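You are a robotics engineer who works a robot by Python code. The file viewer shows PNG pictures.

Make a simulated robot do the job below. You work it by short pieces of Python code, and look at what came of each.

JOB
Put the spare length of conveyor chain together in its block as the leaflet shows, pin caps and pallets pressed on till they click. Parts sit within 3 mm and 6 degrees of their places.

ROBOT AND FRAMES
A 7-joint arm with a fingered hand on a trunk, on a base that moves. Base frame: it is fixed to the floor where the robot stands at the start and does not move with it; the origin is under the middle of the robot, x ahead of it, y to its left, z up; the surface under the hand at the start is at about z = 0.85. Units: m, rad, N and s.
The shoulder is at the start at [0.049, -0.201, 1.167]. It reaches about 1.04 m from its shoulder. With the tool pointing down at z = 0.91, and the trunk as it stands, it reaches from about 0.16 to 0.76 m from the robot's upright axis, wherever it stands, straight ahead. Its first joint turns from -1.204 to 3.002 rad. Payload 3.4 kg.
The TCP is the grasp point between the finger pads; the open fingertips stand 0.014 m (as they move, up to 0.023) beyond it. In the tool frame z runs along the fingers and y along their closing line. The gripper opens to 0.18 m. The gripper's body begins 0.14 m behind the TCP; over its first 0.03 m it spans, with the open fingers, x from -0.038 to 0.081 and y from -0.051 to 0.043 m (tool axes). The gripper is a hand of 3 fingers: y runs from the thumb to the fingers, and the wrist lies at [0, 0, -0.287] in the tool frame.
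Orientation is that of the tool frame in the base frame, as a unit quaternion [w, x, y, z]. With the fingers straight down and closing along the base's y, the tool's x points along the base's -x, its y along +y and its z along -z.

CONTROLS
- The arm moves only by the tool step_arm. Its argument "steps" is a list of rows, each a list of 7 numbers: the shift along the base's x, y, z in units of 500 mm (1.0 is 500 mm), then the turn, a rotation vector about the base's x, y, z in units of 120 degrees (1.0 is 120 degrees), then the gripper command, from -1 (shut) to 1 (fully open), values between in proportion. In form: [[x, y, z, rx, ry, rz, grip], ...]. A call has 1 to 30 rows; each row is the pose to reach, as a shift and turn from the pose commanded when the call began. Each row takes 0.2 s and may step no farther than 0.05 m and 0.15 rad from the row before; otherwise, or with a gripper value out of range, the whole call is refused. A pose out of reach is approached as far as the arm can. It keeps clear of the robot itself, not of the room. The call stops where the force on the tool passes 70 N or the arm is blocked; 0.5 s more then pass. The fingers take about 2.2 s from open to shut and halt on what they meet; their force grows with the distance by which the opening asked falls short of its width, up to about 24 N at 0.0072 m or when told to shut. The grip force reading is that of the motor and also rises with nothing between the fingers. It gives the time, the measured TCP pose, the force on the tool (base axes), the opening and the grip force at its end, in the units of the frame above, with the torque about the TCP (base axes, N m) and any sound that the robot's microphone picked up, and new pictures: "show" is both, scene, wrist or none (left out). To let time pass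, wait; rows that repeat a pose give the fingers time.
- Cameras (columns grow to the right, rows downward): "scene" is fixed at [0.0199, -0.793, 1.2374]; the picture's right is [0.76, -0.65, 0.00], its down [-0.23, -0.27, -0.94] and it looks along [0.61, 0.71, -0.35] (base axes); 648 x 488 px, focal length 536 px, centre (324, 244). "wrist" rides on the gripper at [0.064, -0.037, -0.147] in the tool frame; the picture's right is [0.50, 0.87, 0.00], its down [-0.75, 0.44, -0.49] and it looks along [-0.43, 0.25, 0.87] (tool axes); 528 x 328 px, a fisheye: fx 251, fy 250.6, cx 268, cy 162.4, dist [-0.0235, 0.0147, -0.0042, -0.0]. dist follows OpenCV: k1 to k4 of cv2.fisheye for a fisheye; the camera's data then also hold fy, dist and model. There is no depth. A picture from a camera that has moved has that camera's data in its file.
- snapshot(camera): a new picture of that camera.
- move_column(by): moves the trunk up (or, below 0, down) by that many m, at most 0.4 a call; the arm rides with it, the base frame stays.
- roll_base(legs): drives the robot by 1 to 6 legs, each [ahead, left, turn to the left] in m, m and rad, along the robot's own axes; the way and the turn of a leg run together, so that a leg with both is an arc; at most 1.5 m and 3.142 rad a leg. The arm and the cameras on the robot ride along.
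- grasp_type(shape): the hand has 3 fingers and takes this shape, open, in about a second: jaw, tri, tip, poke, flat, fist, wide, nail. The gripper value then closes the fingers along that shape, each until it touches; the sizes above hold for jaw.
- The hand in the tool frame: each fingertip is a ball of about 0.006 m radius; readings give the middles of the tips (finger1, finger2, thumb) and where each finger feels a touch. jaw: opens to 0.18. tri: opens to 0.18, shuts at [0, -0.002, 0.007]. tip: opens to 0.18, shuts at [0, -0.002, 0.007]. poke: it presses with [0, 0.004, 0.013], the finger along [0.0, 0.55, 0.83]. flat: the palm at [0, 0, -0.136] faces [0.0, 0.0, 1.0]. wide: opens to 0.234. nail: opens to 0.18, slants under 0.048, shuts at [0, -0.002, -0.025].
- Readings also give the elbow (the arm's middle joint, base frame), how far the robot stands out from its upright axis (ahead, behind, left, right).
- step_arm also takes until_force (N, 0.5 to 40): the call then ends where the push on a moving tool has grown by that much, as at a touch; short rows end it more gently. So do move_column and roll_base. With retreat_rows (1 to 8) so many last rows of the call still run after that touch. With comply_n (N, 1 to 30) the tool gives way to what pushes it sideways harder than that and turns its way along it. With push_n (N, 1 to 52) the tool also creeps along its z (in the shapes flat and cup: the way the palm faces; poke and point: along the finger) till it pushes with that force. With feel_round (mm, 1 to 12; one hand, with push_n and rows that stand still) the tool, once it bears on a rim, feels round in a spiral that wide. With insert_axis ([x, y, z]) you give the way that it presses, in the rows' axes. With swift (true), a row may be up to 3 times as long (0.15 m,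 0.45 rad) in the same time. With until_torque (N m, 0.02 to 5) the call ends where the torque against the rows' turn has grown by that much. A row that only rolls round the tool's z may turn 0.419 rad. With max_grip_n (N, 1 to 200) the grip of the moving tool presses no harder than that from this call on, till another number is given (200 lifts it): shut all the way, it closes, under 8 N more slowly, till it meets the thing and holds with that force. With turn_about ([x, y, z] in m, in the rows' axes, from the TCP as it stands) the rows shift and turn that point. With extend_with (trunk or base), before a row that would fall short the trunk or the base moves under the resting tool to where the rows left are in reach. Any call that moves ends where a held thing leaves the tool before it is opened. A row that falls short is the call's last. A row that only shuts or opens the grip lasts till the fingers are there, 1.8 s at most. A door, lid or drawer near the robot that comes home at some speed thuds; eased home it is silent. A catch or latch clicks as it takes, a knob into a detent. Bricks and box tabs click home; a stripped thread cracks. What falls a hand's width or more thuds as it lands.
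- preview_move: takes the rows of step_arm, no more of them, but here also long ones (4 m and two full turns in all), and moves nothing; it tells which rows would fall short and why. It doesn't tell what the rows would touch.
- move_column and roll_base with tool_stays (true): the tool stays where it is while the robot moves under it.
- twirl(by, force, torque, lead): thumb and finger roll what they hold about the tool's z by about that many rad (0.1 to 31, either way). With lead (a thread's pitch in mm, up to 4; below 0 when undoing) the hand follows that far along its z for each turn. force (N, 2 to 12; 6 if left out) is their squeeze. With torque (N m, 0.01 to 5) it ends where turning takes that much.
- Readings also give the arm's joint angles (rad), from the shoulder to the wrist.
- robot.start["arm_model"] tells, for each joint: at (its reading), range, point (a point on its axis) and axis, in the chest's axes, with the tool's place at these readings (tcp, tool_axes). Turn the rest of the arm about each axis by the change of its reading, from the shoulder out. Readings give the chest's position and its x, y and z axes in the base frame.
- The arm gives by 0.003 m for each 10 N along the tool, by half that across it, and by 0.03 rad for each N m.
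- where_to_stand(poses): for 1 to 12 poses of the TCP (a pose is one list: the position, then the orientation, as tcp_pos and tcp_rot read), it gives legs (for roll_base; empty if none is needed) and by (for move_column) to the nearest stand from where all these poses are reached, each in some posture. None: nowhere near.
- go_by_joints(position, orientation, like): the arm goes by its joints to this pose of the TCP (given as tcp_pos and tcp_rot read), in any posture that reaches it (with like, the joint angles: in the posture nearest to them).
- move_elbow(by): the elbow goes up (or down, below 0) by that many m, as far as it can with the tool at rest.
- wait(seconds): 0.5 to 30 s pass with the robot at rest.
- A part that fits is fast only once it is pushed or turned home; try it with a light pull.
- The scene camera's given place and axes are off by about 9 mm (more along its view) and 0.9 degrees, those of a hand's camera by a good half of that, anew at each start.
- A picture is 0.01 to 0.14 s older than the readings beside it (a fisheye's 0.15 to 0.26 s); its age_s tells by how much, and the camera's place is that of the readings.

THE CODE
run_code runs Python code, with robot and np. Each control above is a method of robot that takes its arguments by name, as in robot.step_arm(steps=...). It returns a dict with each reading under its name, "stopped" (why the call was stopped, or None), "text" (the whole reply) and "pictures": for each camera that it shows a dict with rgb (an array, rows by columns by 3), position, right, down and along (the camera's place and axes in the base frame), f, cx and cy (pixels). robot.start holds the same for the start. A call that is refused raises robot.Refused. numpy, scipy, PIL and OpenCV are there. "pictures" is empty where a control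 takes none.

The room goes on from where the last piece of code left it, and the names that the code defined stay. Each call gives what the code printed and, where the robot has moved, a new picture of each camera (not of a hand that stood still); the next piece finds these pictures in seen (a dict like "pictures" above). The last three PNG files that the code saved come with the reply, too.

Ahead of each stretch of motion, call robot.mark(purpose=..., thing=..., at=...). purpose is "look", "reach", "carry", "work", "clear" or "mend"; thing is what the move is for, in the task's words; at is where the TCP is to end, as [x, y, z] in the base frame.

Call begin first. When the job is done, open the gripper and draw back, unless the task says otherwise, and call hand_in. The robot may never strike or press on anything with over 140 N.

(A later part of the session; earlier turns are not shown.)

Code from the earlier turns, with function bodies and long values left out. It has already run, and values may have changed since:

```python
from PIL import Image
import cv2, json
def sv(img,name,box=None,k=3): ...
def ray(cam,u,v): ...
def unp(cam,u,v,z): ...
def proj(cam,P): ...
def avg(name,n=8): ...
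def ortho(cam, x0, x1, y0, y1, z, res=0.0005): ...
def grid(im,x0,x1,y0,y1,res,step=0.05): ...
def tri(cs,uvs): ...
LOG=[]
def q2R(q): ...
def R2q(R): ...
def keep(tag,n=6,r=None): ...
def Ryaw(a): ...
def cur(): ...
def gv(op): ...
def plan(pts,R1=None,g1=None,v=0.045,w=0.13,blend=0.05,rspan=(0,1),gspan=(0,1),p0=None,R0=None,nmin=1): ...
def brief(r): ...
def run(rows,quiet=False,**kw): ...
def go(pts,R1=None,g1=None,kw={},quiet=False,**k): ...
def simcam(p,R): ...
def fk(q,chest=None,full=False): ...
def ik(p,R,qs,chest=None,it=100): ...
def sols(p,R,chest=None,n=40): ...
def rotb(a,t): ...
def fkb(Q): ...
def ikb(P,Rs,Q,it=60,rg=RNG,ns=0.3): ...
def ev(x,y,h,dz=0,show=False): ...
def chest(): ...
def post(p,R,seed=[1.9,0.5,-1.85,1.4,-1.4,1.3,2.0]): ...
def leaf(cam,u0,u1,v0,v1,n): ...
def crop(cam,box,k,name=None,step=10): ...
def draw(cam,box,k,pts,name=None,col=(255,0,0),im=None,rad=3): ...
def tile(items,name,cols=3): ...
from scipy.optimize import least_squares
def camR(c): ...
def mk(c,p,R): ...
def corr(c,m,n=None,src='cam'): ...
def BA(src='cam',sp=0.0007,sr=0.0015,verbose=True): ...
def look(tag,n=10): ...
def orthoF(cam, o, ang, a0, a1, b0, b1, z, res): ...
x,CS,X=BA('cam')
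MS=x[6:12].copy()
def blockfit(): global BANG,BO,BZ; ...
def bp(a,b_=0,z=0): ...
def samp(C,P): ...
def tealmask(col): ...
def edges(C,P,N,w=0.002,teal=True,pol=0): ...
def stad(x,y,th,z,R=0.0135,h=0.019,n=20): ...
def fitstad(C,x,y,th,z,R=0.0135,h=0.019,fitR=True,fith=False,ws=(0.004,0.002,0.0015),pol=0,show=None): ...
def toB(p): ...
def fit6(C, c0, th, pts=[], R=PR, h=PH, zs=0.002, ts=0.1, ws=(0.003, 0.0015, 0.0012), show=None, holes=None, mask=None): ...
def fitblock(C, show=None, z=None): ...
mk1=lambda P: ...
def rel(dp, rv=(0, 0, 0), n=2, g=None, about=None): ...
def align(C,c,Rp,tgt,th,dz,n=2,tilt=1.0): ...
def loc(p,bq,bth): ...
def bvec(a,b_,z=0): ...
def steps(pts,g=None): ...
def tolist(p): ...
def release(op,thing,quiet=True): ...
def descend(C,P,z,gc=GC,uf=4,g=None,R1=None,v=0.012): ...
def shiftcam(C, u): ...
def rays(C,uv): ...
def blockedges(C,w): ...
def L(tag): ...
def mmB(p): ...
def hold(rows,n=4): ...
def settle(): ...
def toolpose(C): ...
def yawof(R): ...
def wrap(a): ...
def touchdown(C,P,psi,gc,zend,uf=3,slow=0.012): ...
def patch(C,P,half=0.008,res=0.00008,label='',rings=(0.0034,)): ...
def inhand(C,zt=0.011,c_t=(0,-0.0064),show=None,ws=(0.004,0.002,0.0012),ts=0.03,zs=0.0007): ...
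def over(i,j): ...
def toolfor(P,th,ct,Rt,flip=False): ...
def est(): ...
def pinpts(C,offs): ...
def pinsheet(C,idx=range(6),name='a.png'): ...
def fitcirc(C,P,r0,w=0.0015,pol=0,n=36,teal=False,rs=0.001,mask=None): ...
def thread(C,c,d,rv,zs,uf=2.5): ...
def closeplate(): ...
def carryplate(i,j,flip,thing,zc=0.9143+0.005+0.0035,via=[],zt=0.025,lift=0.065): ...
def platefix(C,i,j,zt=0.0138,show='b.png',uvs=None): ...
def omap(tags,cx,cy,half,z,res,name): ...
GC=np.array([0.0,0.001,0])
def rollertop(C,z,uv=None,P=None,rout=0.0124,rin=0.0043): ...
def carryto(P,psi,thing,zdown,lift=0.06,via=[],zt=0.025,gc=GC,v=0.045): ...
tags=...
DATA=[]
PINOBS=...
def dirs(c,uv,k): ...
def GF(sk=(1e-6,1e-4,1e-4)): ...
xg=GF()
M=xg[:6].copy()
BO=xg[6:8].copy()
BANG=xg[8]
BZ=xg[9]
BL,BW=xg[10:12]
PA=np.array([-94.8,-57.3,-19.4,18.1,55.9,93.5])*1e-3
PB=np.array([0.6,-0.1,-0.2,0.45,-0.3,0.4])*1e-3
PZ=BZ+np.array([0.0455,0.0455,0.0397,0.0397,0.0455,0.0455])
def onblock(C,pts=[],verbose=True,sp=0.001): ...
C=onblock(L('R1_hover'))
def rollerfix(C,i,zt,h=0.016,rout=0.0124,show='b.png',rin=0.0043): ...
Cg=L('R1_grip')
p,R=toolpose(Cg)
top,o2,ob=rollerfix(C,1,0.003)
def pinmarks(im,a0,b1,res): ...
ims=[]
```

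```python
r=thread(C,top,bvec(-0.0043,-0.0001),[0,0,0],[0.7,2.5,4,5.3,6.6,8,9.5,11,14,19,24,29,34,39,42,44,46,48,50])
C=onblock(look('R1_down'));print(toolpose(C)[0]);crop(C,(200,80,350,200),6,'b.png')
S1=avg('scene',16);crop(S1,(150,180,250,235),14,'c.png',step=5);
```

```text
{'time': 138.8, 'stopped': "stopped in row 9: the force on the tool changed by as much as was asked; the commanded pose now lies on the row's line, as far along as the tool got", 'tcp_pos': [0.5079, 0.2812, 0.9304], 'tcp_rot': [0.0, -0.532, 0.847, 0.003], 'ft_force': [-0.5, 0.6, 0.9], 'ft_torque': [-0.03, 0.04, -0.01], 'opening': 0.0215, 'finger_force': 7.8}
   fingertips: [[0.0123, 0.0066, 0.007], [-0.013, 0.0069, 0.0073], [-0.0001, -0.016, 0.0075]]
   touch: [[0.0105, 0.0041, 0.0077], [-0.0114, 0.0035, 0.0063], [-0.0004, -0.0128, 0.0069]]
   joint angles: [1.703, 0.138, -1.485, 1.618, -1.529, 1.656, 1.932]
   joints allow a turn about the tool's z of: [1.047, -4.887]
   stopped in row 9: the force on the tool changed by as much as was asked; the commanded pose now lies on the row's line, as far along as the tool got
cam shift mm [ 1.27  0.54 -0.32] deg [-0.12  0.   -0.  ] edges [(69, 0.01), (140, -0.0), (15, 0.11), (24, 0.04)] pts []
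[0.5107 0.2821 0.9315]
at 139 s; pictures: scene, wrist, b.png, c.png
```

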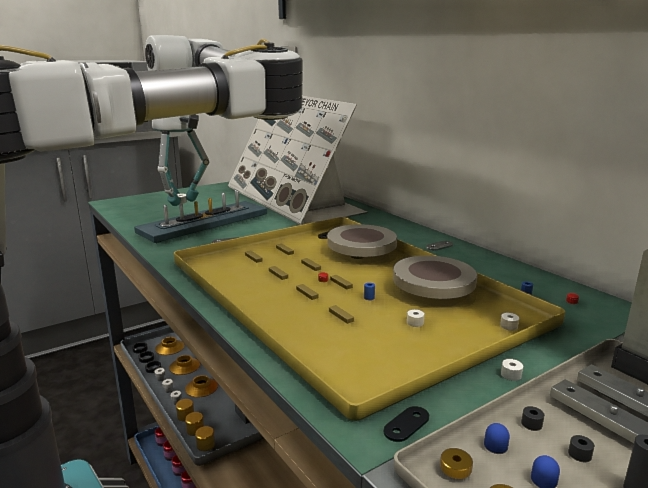

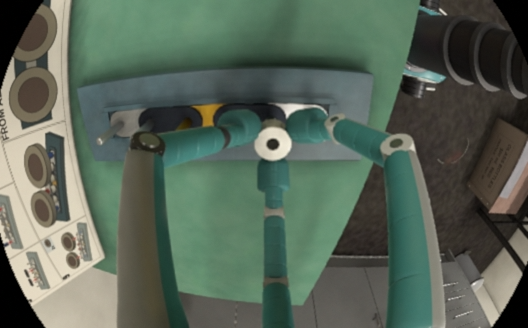

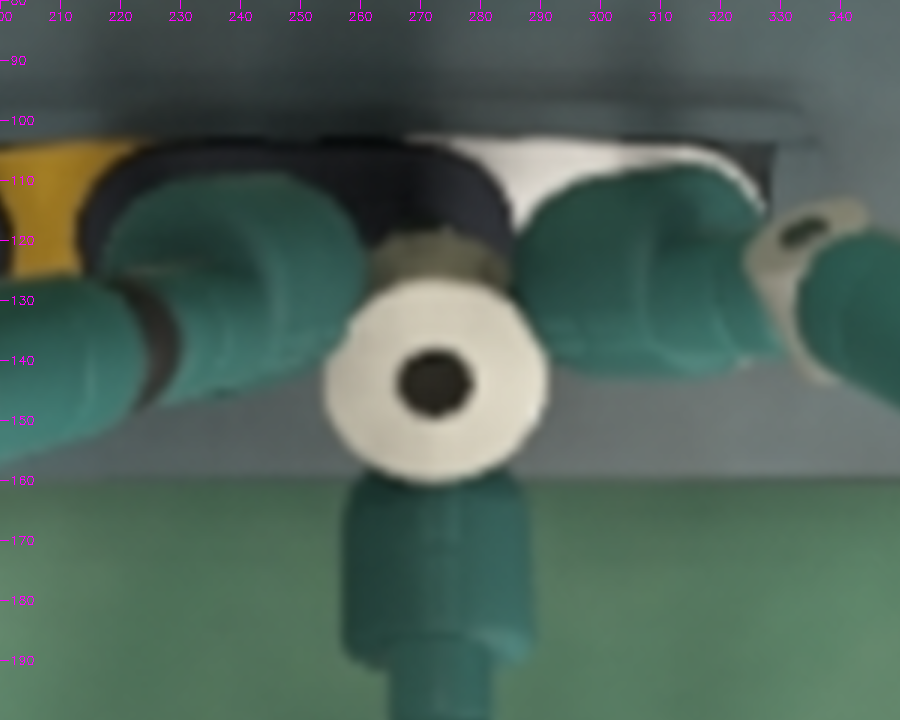

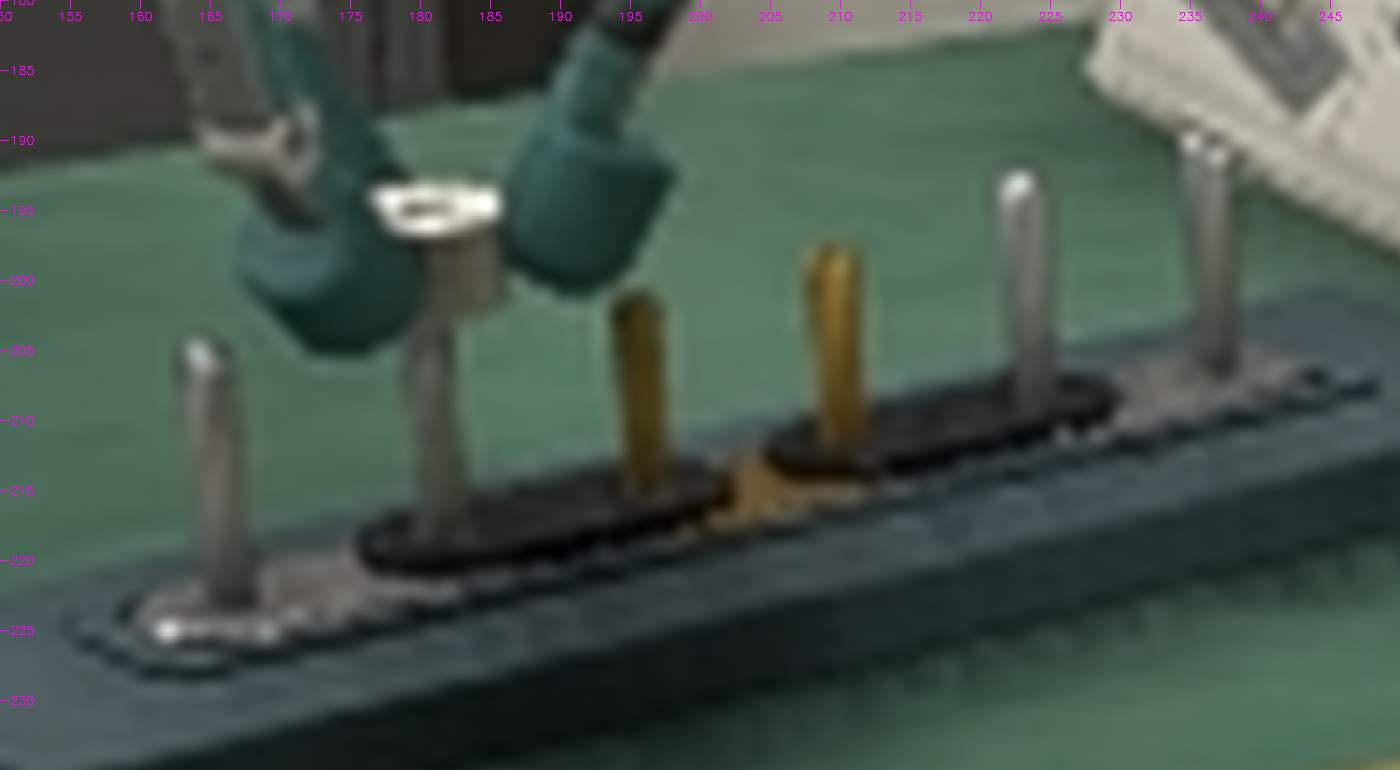

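```python
top,o2,ob=rollerfix(C,1,0.003)
c_=dict(C);c_['rgb']=np.clip((c_['f32']/255)**0.6*255,0,255).astype(np.uint8)
Image.fromarray(pinmarks(orthoF(c_,BO,BANG,-0.12,0.12,-0.022,0.022,BZ+0.0068,0.00014),-0.12,0.022,0.00014)).save('a.png')
SC=corr(S1,MS)
a=np.linspace(0,2*np.pi,17)[:-1];N=np.c_[np.cos(a),np.sin(a),0*a];box=(155,182,215,228)
im=draw(SC,box,24,[bp(PA[i],PB[i],z) for i in range(4) for z in np.linspace(BZ+0.007,PZ[i],5)],rad=2)
draw(SC,box,24,np.r_[top+0.0124*N,[top],top-[0,0,0.016]+0.0124*N],'c.png',im=im,col=(0,0,255),rad=2);
```

```text
hole [-56.69  -1.14] [ 0.0042 36.      0.0549] rim [-56.75  -0.97] [ 0.0124 24.      0.0918] bottom [-56.46  -1.38] (16, np.float64(0.09626559450388525)) pin -57.3 -0.1 top z 0.9284772041001069 gap -0.0008426804652384989 in hand [ 0.1 -1.2  3. ]
at 139 s; pictures: b.png, a.png, c.png
```

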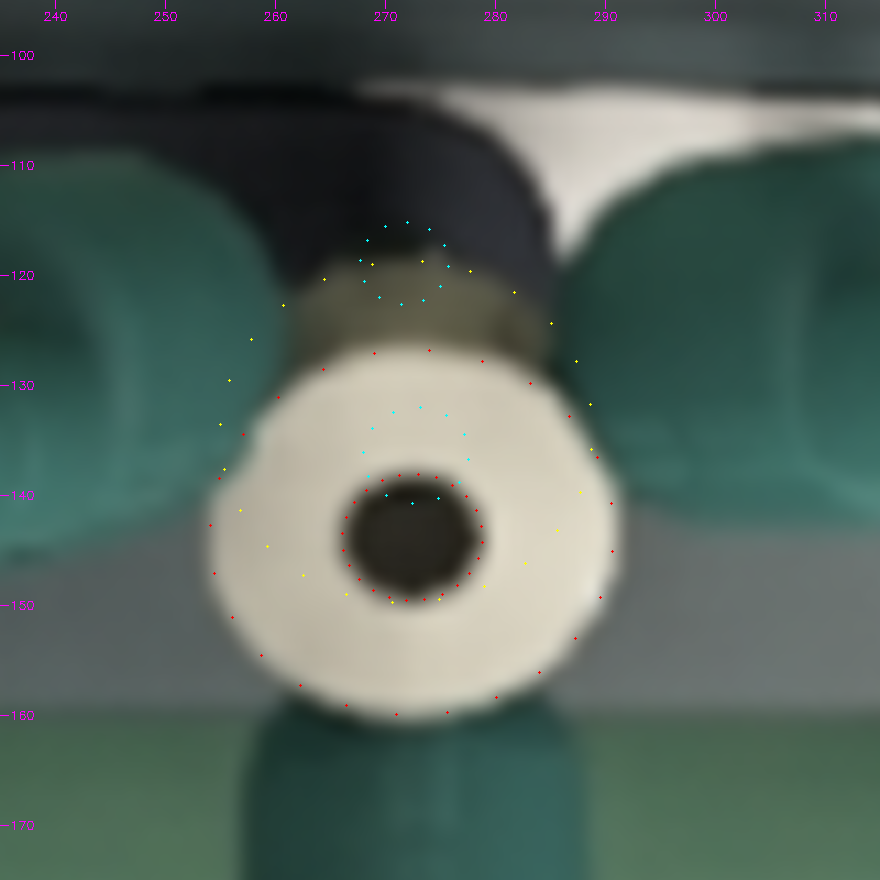

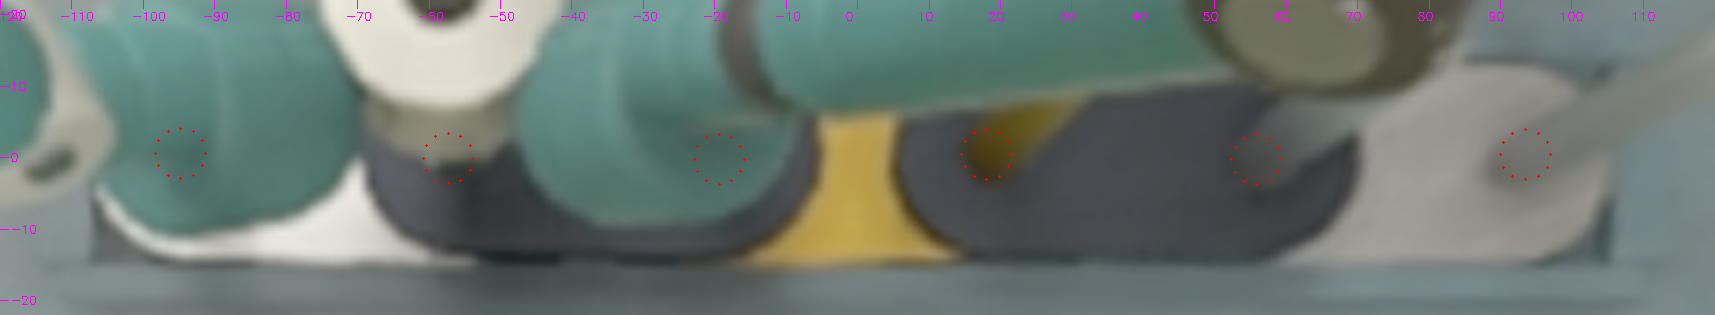

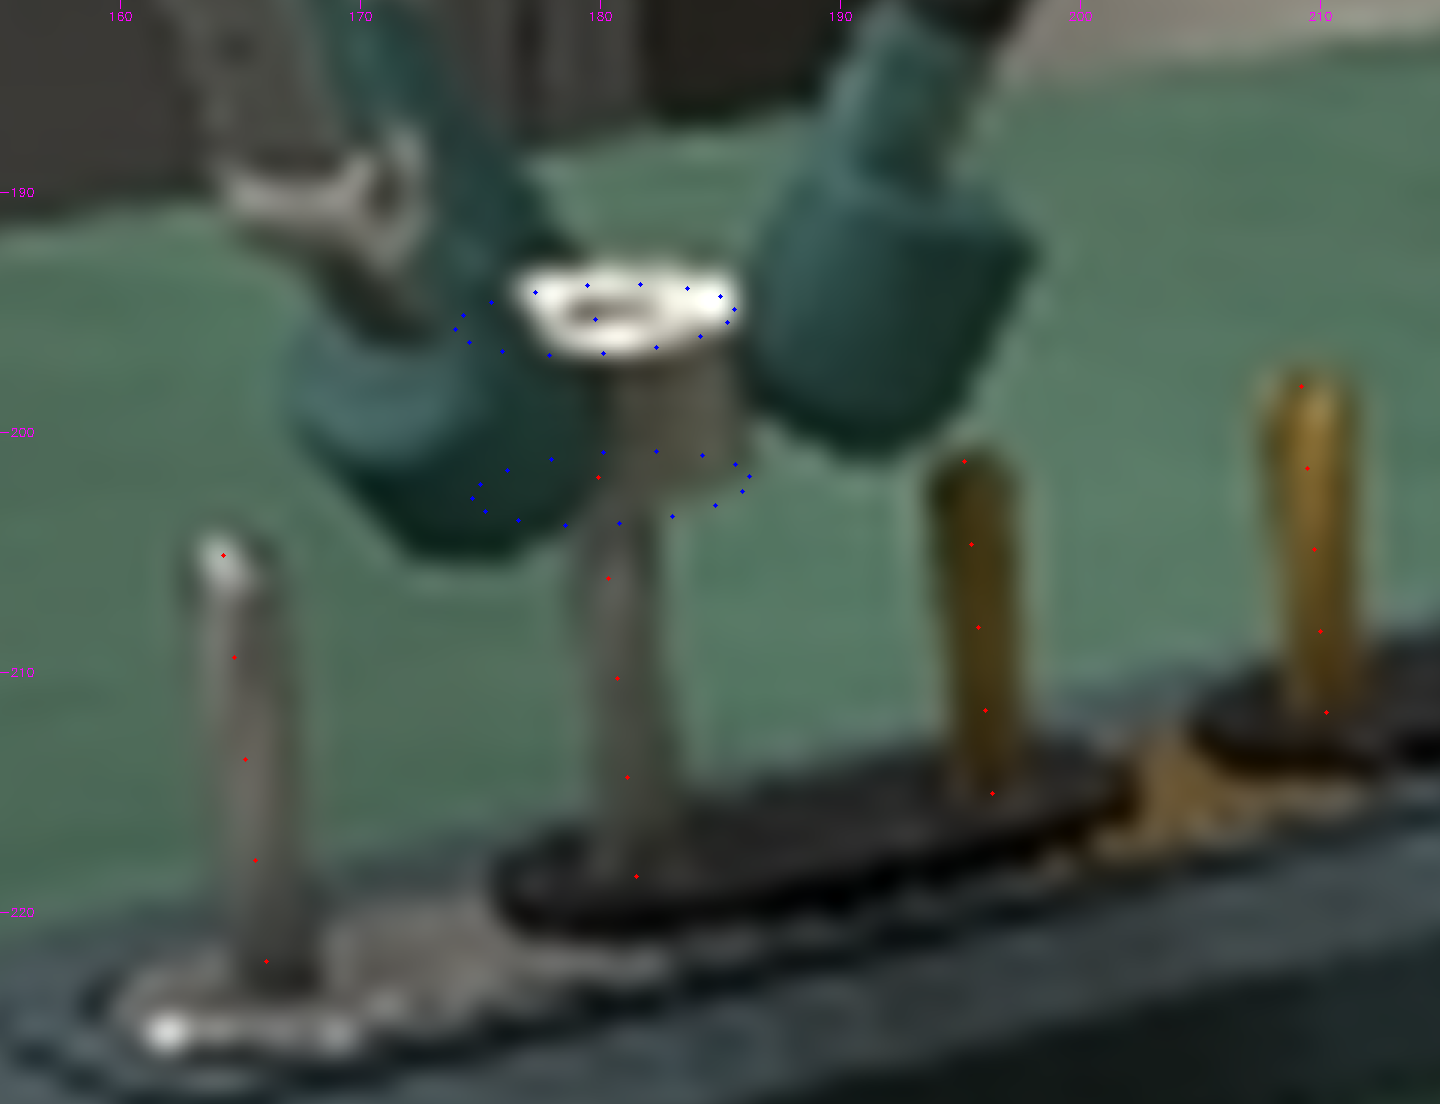

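```python
r=thread(C,top,bvec(0.0001,0.0013),[0,0,0],[-0.5,-0.3,0.8,2,3.3,4.6,7,11,16,21,26,31,34,36,38,40,42])
C=onblock(look('R1_down2'));print(toolpose(C)[0]);crop(C,(200,80,350,200),6,'b.png');
```

```text
{'time': 142.9, 'stopped': "stopped in row 17: the force on the tool changed by as much as was asked; the commanded pose now lies on the row's line, as far along as the tool got", 'tcp_pos': [0.5094, 0.2831, 0.8925], 'tcp_rot': [0.0, -0.532, 0.847, 0.003], 'ft_force': [-0.6, 0.6, 0.6], 'ft_torque': [-0.02, 0.04, 0.0], 'opening': 0.0215, 'finger_force': 8.1}
   fingertips: [[0.0123, 0.0056, 0.0064], [-0.0145, 0.0056, 0.0075], [-0.0001, -0.0183, 0.0064]]
   touch: [[0.01, 0.0042, 0.0064], [-0.0111, 0.0026, 0.0069], [0.0001, -0.0141, 0.0062]]
   joint angles: [1.655, 0.134, -1.525, 1.618, -1.581, 1.613, 1.932]
   joints allow a turn about the tool's z of: [1.047, -4.887]
   stopped in row 17: the force on the tool changed by as much as was asked; the commanded pose now lies on the row's line, as far along as the tool got
cam shift mm [ 0.74  0.5  -0.09] deg [-0.    0.01  0.01] edges [(85, -0.04), (86, -0.09), (13, 0.12), (24, 0.1)] pts []
[0.5111 0.2842 0.8935]
at 143 s; pictures: scene, wrist, b.png
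```

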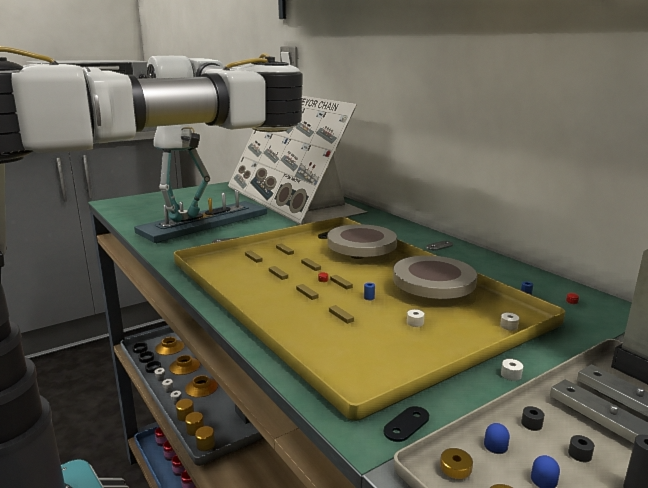

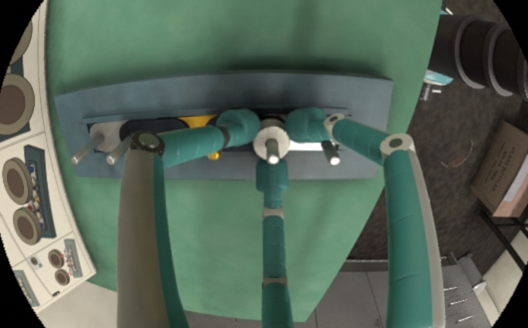

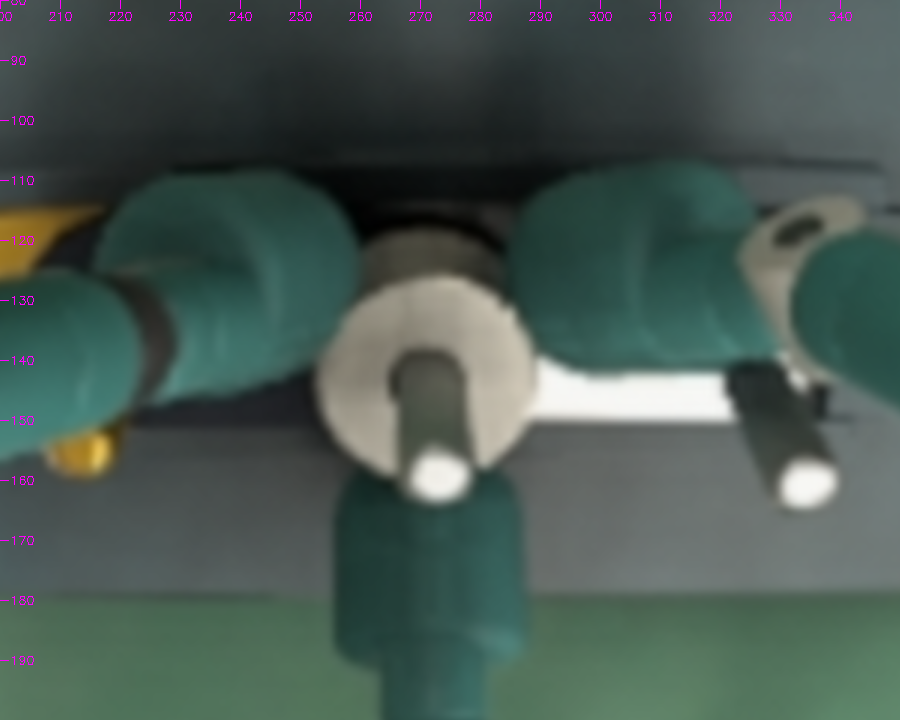

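```python
release(0.034,'first roller')
C=onblock(look('R1_rel'));pinsheet(C);crop(C,(60,80,360,200),5,'b.png');
```

```text
cam shift mm [ 0.73  0.56 -0.13] deg [-0.03  0.    0.01] edges [(92, -0.1), (94, 0.02), (16, -0.06), (25, 0.05)] pts []
at 144 s; pictures: scene, wrist, a.png, b.png
```

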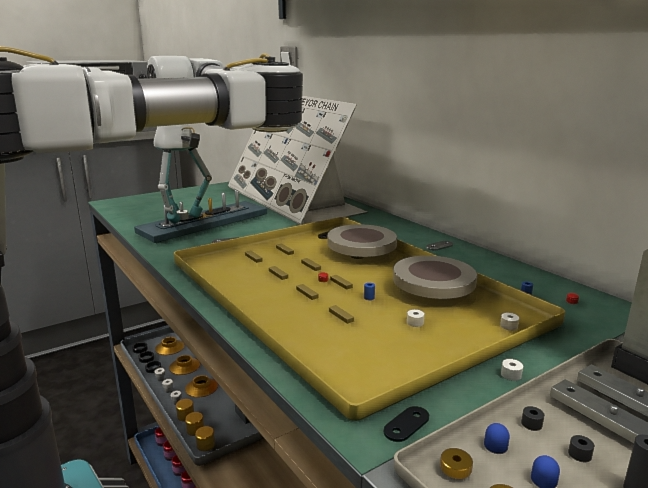

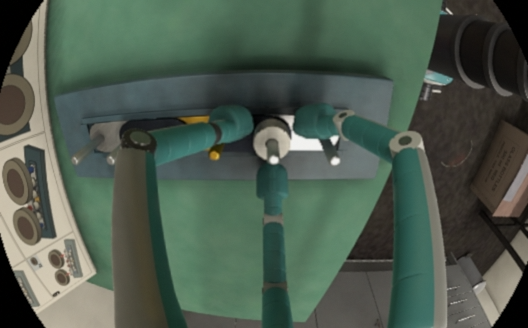

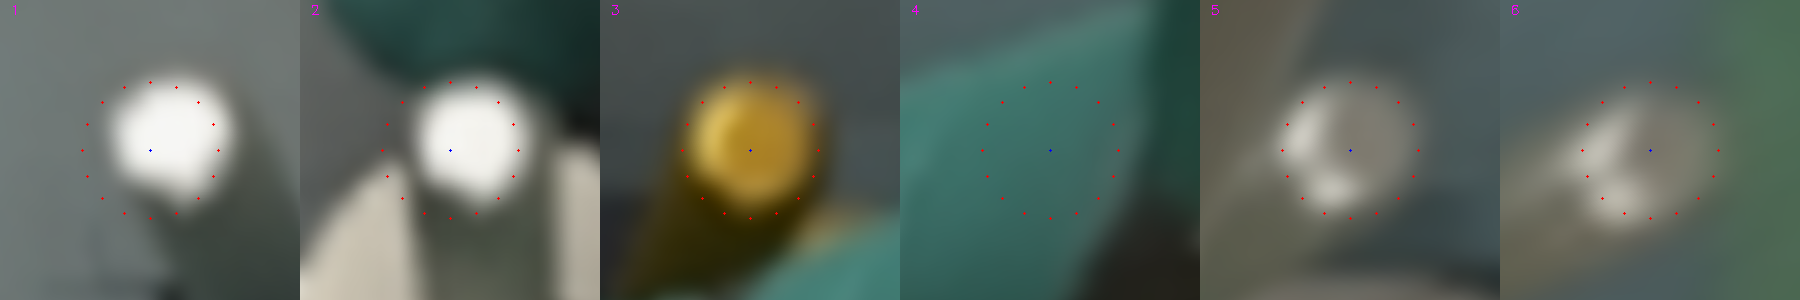

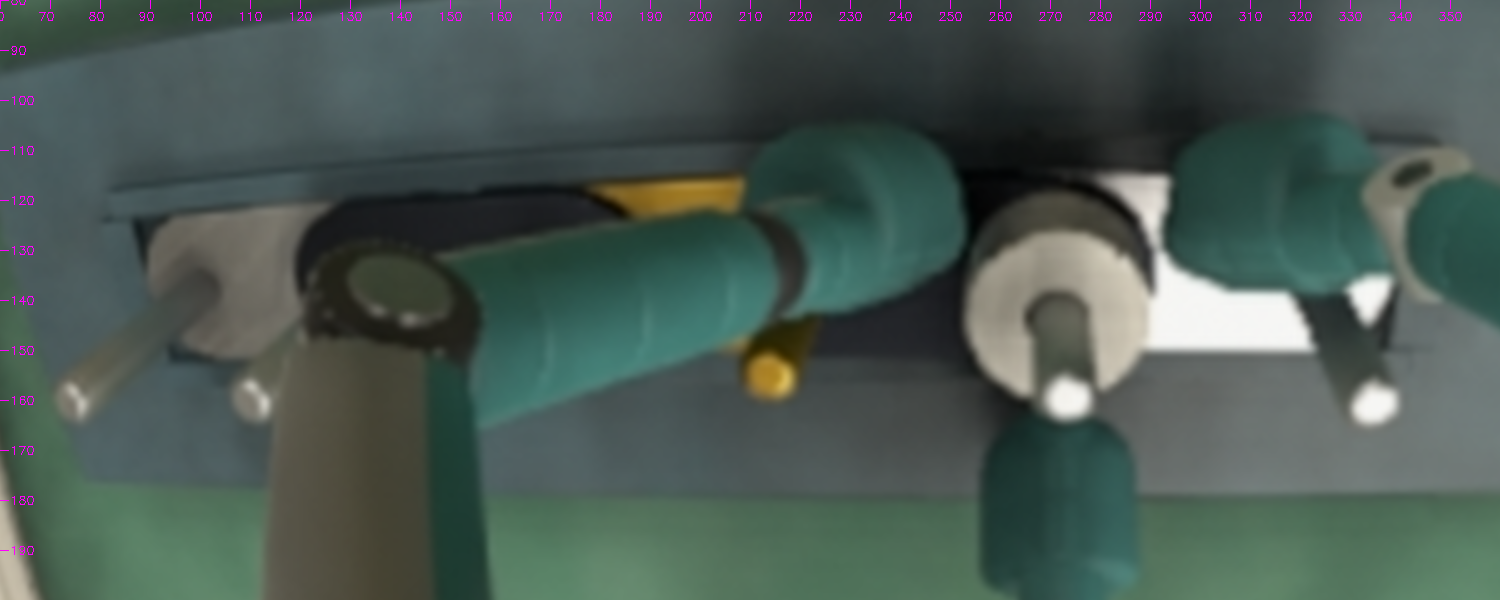

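```python
PA=np.array([-93.8,-56.3,-19.1,18.4,56.0,93.6])*1e-3;PB=np.array([0.8,0.1,0,0.45,-0.2,0.2])*1e-3
PZ=BZ+np.array([0.0463,0.0463,0.0405,0.0405,0.0463,0.0463])
GC=np.array([0.0002,-0.0006,0])
def reach(P,psi,op,thing,zh,zend,lift=0.06,via=[],zt=0.05,gc=GC,pre=False,R=None):
    Rg=Ryaw(psi) if R is None else R;tg=np.r_[P[:2],zh]-Rg@gc
    robot.mark(purpose='reach',thing=thing,at=tolist([tg[0],tg[1],zend]))
    p0,R0=est()
    rows=plan(([p0+[0,0,lift]] if lift else [])+via+[tg+[0,0,zt],tg],Rg,gv(op),rspan=(0.1 if lift else 0,0.93),gspan=(0.15 if lift else 0,0.7),blend=0.03,p0=p0,R0=R0,w=0.147,v=0.047)
    t=robot.preview_move(steps=rows)['text'].split('\n')[0];print(len(rows),t)
    if pre or 'every row' not in t: return rows
    return run(hold(rows,min(4,30-len(rows))))
def carryto(P,psi,thing,zdown,lift=0.06,via=[],zt=0.025,gc=GC,v=0.047):
    Rb=Ryaw(psi);tg=P-Rb@gc
    robot.mark(purpose='carry',thing=thing,at=tolist([tg[0],tg[1],zdown]))
    p0,R0=est()
    rows=plan([p0+[0,0,lift]]+via+[tg+[0,0,zt],tg],Rb,rspan=(0.1,0.9),blend=0.03,v=v,w=0.145,p0=p0,R0=R0)
    t=robot.preview_move(steps=rows)['text'].split('\n')[0];print(len(rows),t)
    if 'every row' not in t: return rows
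    return run(hold(rows,min(4,30-len(rows))))
r=reach(X['R2'],np.radians(110),0.038,'second roller',0.897,0.8715)
C=look('R2_pre');Pr=rollertop(C,0.8695,P=X['R2']);draw(C,(200,80,350,200),6,[Pr],'a.png');
```

```text
17 every row is in reach
{'time': 148.9, 'stopped': None, 'tcp_pos': [0.5739, -0.3451, 0.8961], 'tcp_rot': [-0.002, 0.819, -0.573, 0.004], 'ft_force': [0.7, 0.2, -0.1], 'ft_torque': [0.03, -0.01, 0.05], 'opening': 0.0374, 'finger_force': 0.1}
   mean force: [-0.03, -0.17, -0.16]
   fingertips: [[0.0217, 0.013, 0.0075], [-0.0211, 0.0123, 0.0064], [-0.0001, -0.0246, 0.0071]]
   joint angles: [1.513, 1.382, -1.347, 1.539, -1.611, 1.637, -0.199]
   joints allow a turn about the tool's z of: [3.142, -2.793]
hole [ 0.5769 -0.3423  0.8695] [ 0.0043 36.      0.0816] rim [ 0.5772 -0.3426  0.8695] [ 0.0127 23.      0.0875]
at 149 s; pictures: scene, wrist, a.png
```

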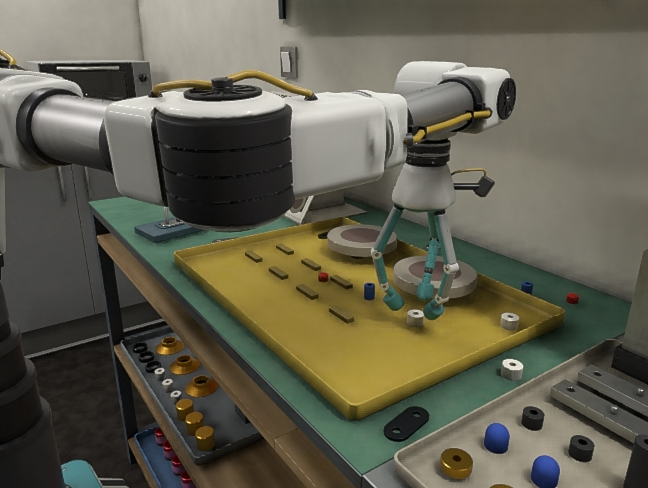

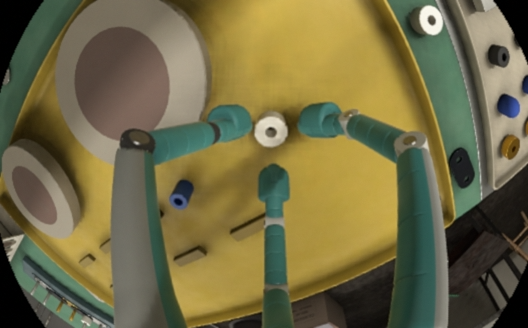

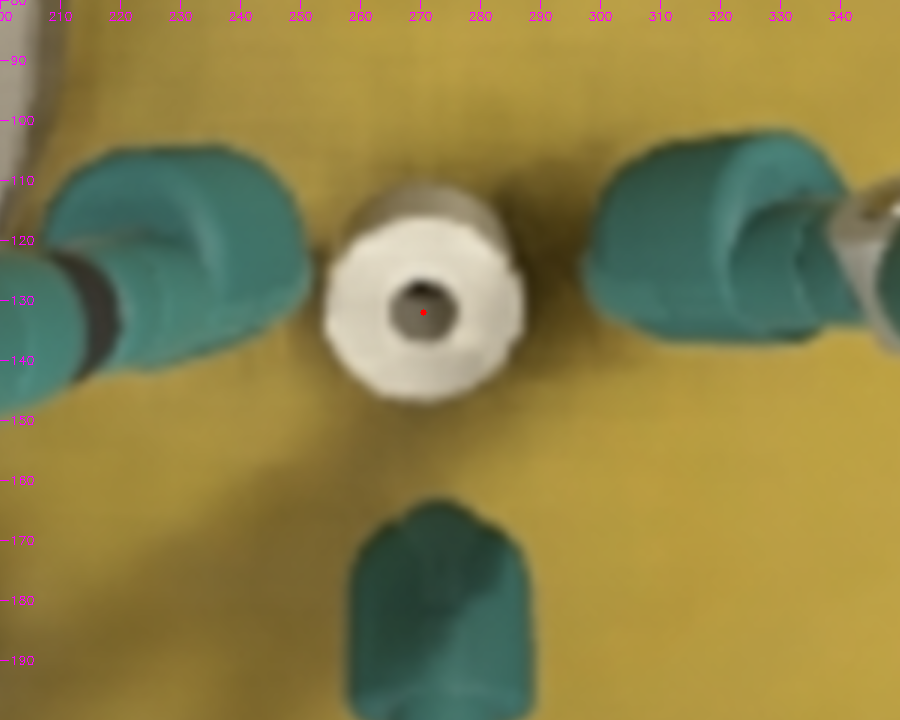

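```python
print([c['tag'] for c in LOG])
print({k:np.round(v,4) for k,v in X.items()})
sv(C['rgb'],'a.png',k=2.5)
```

```text
['start', 'rolled', 'leaflet', 'block', 'overA', 'A_pre', 'A_grip', 'A_hover', 'A_low', 'A_down', 'G_pre', 'G_hover', 'G_low', 'G_down', 'G_down2', 'G_down3', 'G_down4', 'G_down5', 'G_down6', 'G_rel', 'B_pre', 'B_hover', 'B_hover2', 'B_low', 'B_down', 'B_down2', 'B_rel', 'k2_pre', 'k2_touch', 'k2_lift', 'k2_hover', 'k2_down', 'k2_rel', 'k1_pre', 'k1_hover', 'k1_down', 'k1_rel', 'R1_pre', 'R1_top', 'R1_pre2', 'R1_grip', 'R1_hover', 'R1_down', 'R1_down2', 'R1_rel', 'R2_pre']
{'p1h1': array([0.5294, 0.1538, 0.8525]), 'p1h2': array([0.5639, 0.1387, 0.8524]), 'NR': array([0.4229, 0.2318, 0.8671]), 'NL': array([0.4161, 0.3197, 0.8671]), 'FR': array([0.7199, 0.2545, 0.8671]), 'FL': array([0.7134, 0.3436, 0.8672]), 'At1': array([0.4175, 0.1393, 0.8949]), 'At2': array([0.4546, 0.1438, 0.8949]), 'Bt1': array([ 0.4515, -0.0922,  0.8986]), 'Bt2': array([ 0.4887, -0.0887,  0.8986]), 'Gt1': array([ 0.4419, -0.1382,  0.8924]), 'Gt2': array([ 0.4382, -0.1756,  0.8924]), 'R1': array([ 0.407 , -0.0297,  0.8695]), 'R2': array([ 0.5774, -0.3429,  0.8694]), 'R4': array([ 0.5728, -0.5063,  0.8647]), 'R3': array([ 0.6752, -0.4383,  0.8694]), 'k1a': array([ 0.4967, -0.3138,  0.8564]), 'k1b': array([ 0.5318, -0.3002,  0.8563]), 'k2a': array([ 0.4931, -0.3469,  0.8563]), 'k2b': array([ 0.5263, -0.3643,  0.8564]), 'k4b': array([0.7541, 0.0343, 0.8563]), 'LfR': array([0.7321, 0.134 , 0.8525]), 'LfL': array([0.7859, 0.5531, 0.855 ]), 'Tc': array([0.4201, 0.6486, 0.8495])}
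at 149 s; pictures: a.png
```

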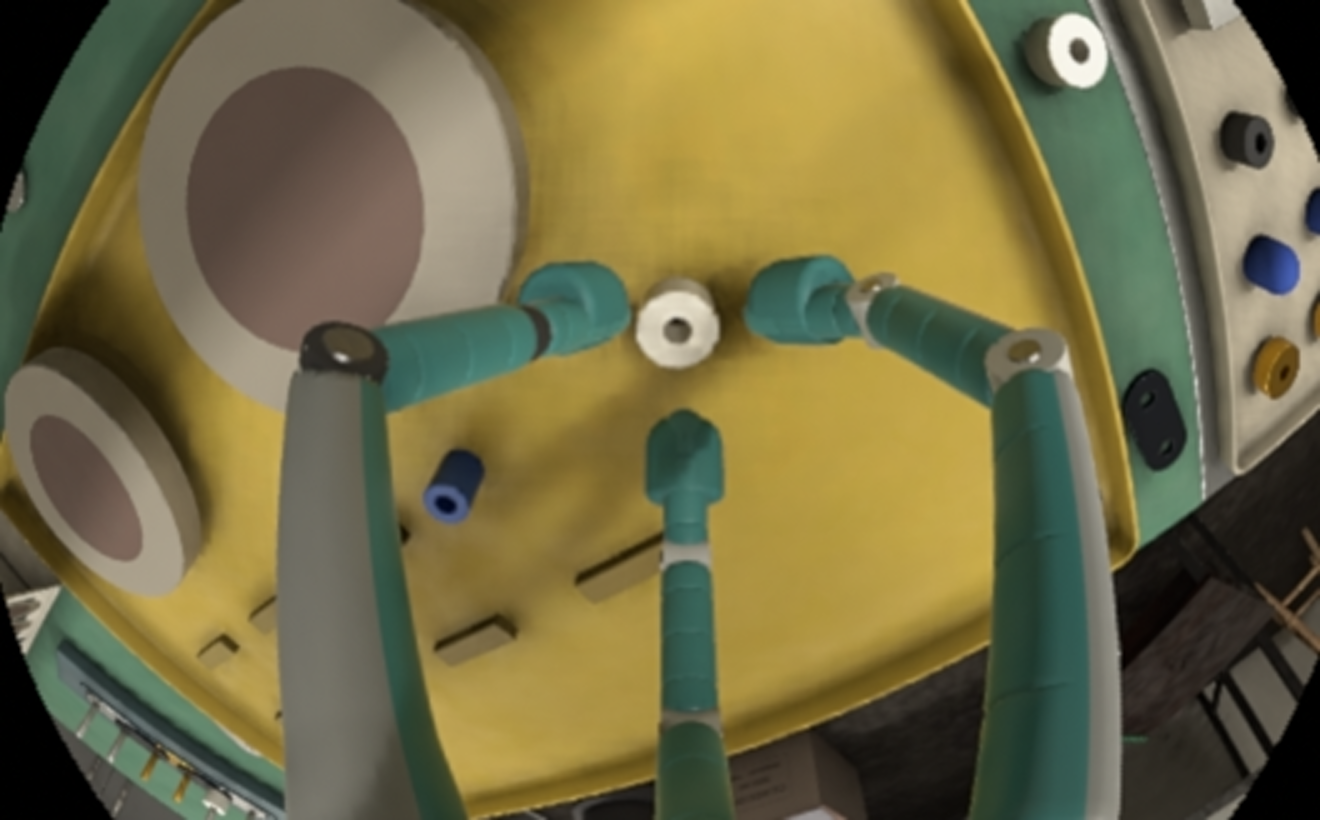

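```python
robot.mark(purpose='reach',thing='second roller',at=[0.577,-0.342,0.8715])
r=descend(C,Pr,0.8715,gc=GC,uf=3);brief(r)
r=run([[0,0,0,0,0,0,-1]],max_grip_n=8)
C=look('R2_grip');p,R=toolpose(C);print(p)
P=rollertop(C,0.8695,P=Pr);print('in hand',(R.T@(P-p)*1e3).round(1))
sv(C['rgb'],'a.png',box=(200,70,350,200),k=6)
```

```text
lateral mm [0.41 1.59 0.  ]
{'time': 150.6, 'stopped': None, 'tcp_pos': [0.576, -0.3416, 0.871], 'tcp_rot': [-0.001, 0.819, -0.573, 0.005], 'ft_force': [0.1, 0.2, -0.6], 'ft_torque': [-0.02, 0.0, 0.01], 'opening': 0.0374, 'finger_force': 0.1}
   fingertips: [[0.0217, 0.013, 0.0075], [-0.0211, 0.0123, 0.0064], [-0.0001, -0.0246, 0.0071]]
   joint angles: [1.536, 1.381, -1.435, 1.543, -1.604, 1.571, -0.192]
   joints allow a turn about the tool's z of: [3.142, -2.793]
{'time': 152.1, 'stopped': None, 'tcp_pos': [0.576, -0.3414, 0.8709], 'tcp_rot': [-0.002, 0.819, -0.573, 0.004], 'ft_force': [-0.4, -0.4, 0.5], 'ft_torque': [0.02, -0.02, 0.02], 'opening': 0.0211, 'finger_force': 7.8}
   mean force: [0.04, -0.02, 0.14]
   fingertips: [[0.0144, 0.0073, 0.0064], [-0.013, 0.007, 0.0073], [-0.0002, -0.0157, 0.0061]]
   touch: [[0.0115, 0.0057, 0.0073], [-0.0102, 0.0066, 0.0068], [0.0011, -0.011, 0.0063]]
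   joint angles: [1.536, 1.381, -1.435, 1.543, -1.604, 1.571, -0.192]
   joints allow a turn about the tool's z of: [3.142, -2.793]
[ 0.5756 -0.3416  0.872 ]
hole [ 0.5752 -0.3423  0.8695] [ 0.0043 36.      0.0814] rim [ 0.5752 -0.3423  0.8695] [ 0.0124 23.      0.115 ]
in hand [0.5 0.6 2.5]
at 152 s; pictures: scene, wrist, a.png
```

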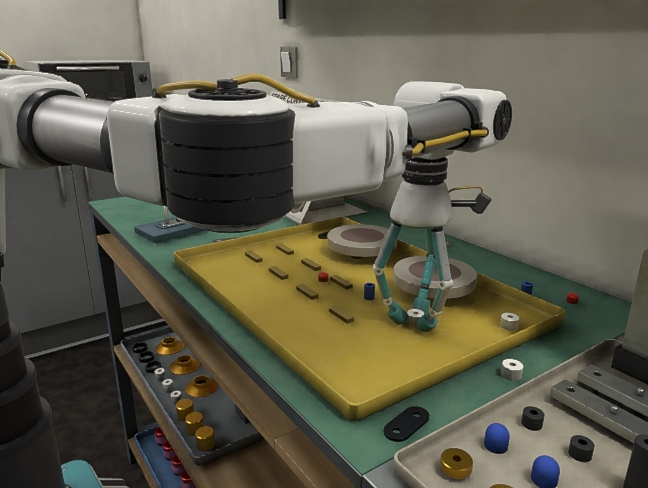

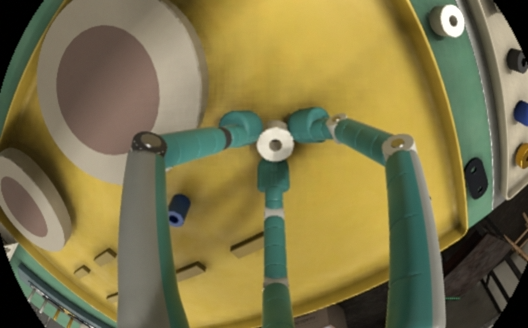

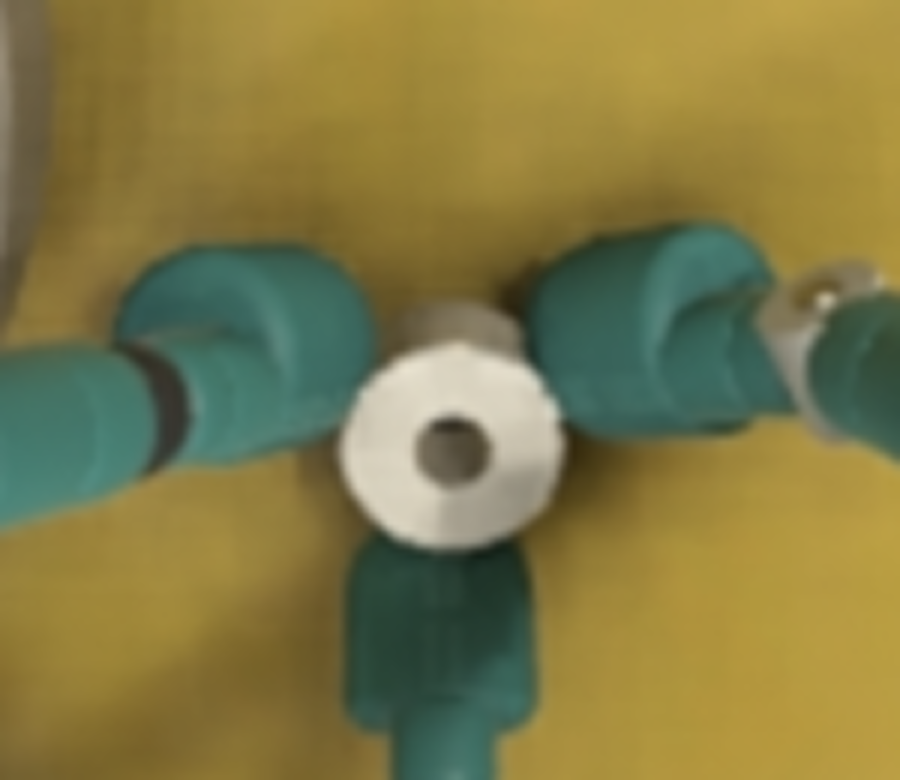

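```python
r=carryto(bp(PA[2],PB[2],PZ[2]+0.005+0.016+0.0025),np.radians(124),'second roller onto pin 3',0.8925)
C0=look('R2_hover');C=onblock(C0);pinsheet(C);top,o2,ob=rollerfix(C,2,0.0023)
```

```text
17 every row is in reach
{'time': 156.4, 'stopped': None, 'tcp_pos': [0.5494, 0.286, 0.9328], 'tcp_rot': [-0.003, 0.882, -0.471, -0.002], 'ft_force': [-1.1, 0.2, 0.5], 'ft_torque': [0.0, 0.01, -0.01], 'opening': 0.0221, 'finger_force': 8.1}
   mean force: [0.33, -0.04, -0.45]
   fingertips: [[0.0144, 0.0073, 0.0064], [-0.0126, 0.0085, 0.007], [-0.0002, -0.0157, 0.0061]]
   touch: [[0.0105, 0.0057, 0.0066], [-0.0089, 0.0067, 0.0065], [0.0011, -0.0117, 0.0069]]
   joint angles: [1.677, 0.12, -1.456, 1.496, -1.571, 1.682, 0.784]
   joints allow a turn about the tool's z of: [2.269, -3.665]
cam shift mm [-0.14 -0.15 -1.06] deg [-0.04 -0.    0.  ] edges [(91, 0.05), (83, 0.08), (0, 0), (36, -0.02)] pts []
hole [-19.22   0.18] [ 0.0042 36.      0.0572] rim [-19.31   0.14] [ 0.0125 23.      0.1163] bottom [-18.96   0.06] (16, np.float64(0.0588250564417499)) pin -19.1 0.0 top z 0.9309220153696826 gap 0.006602130804337136 in hand [0.8 0.8 2.3]
at 156 s; pictures: scene, wrist, a.png, b.png
```

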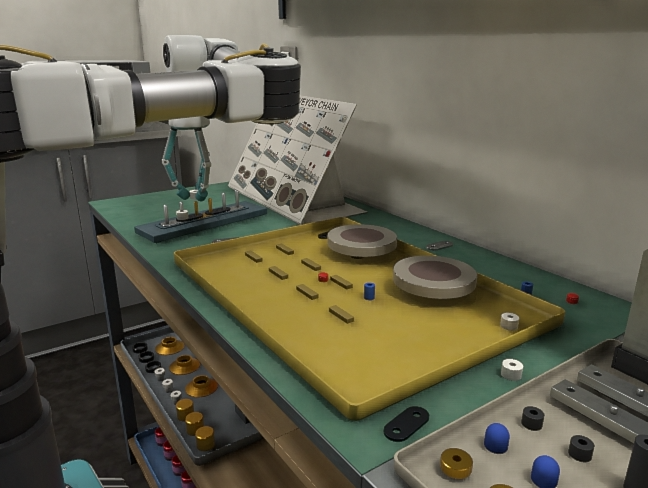

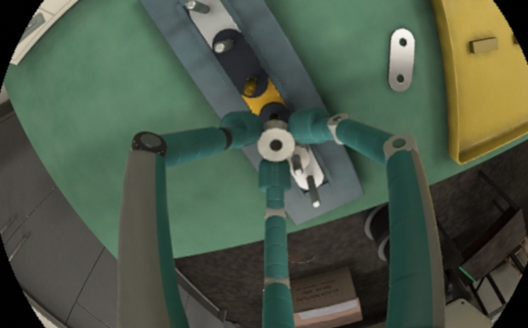

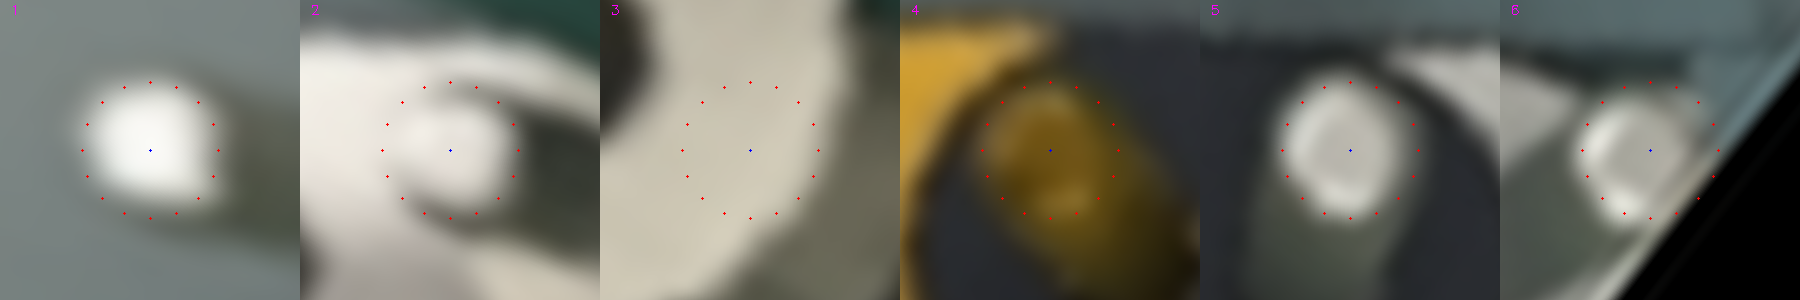

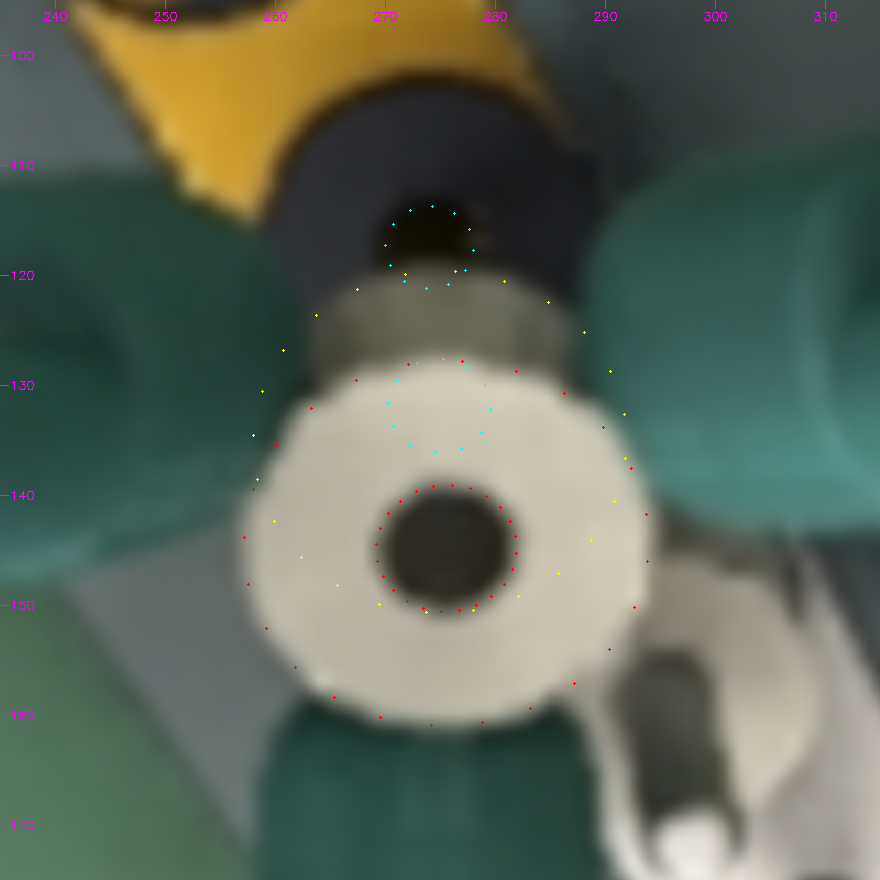

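```python
robot.mark(purpose='carry',thing='second roller onto pin 3',at=[0.5494,0.286,0.8925])
d=bvec(-0.0001,-0.0001)
r=thread(C,top,d,[0,0,0],[4,7,10,15,20,25,30,35,39,41.5],uf=4)
print(r['text'][:400])
```

```text
{'time': 158.7, 'stopped': None, 'tcp_pos': [0.5488, 0.2849, 0.8924], 'tcp_rot': [0.001, 0.882, -0.471, -0.002], 'ft_force': [-0.4, 1.1, 1.5], 'ft_torque': [-0.01, -0.02, -0.02], 'opening': 0.0212, 'finger_force': 7.9}
   fingertips: [[0.0144, 0.0073, 0.0064], [-0.0126, 0.0085, 0.007], [0.0001, -0.0154, 0.0073]]
   touch: [[0.0117, 0.0063, 0.0063], [-0.0087, 0.0077, 0.007], [0.0008, -0.012, 0.0056]]
   joint angles: [1.627, 0.122, -1.494, 1.496, -1.611, 1.639, 0.778]
   joints allow a turn about the tool's z of: [2.269, -3.665]
time: 158.7
tcp_pos: [0.5488, 0.2849, 0.8924]
tcp_rot: [0.001, 0.882, -0.471, -0.002]
ft_force: [-0.4, 1.1, 1.5]
ft_torque: [-0.01, -0.02, -0.02]
opening: 0.0212
finger_force: 7.9
shape: tri
fingertips: [[0.0144, 0.0073, 0.0064], [-0.0126, 0.0085, 0.007], [0.0001, -0.0154, 0.0073]]
touch: [[0.0117, 0.0063, 0.0063], [-0.0087, 0.0077, 0.007], [0.0008, -0.012, 0.0056]]
joint angles: [1.627, 0.122, -1
at 159 s; pictures: scene, wrist
```

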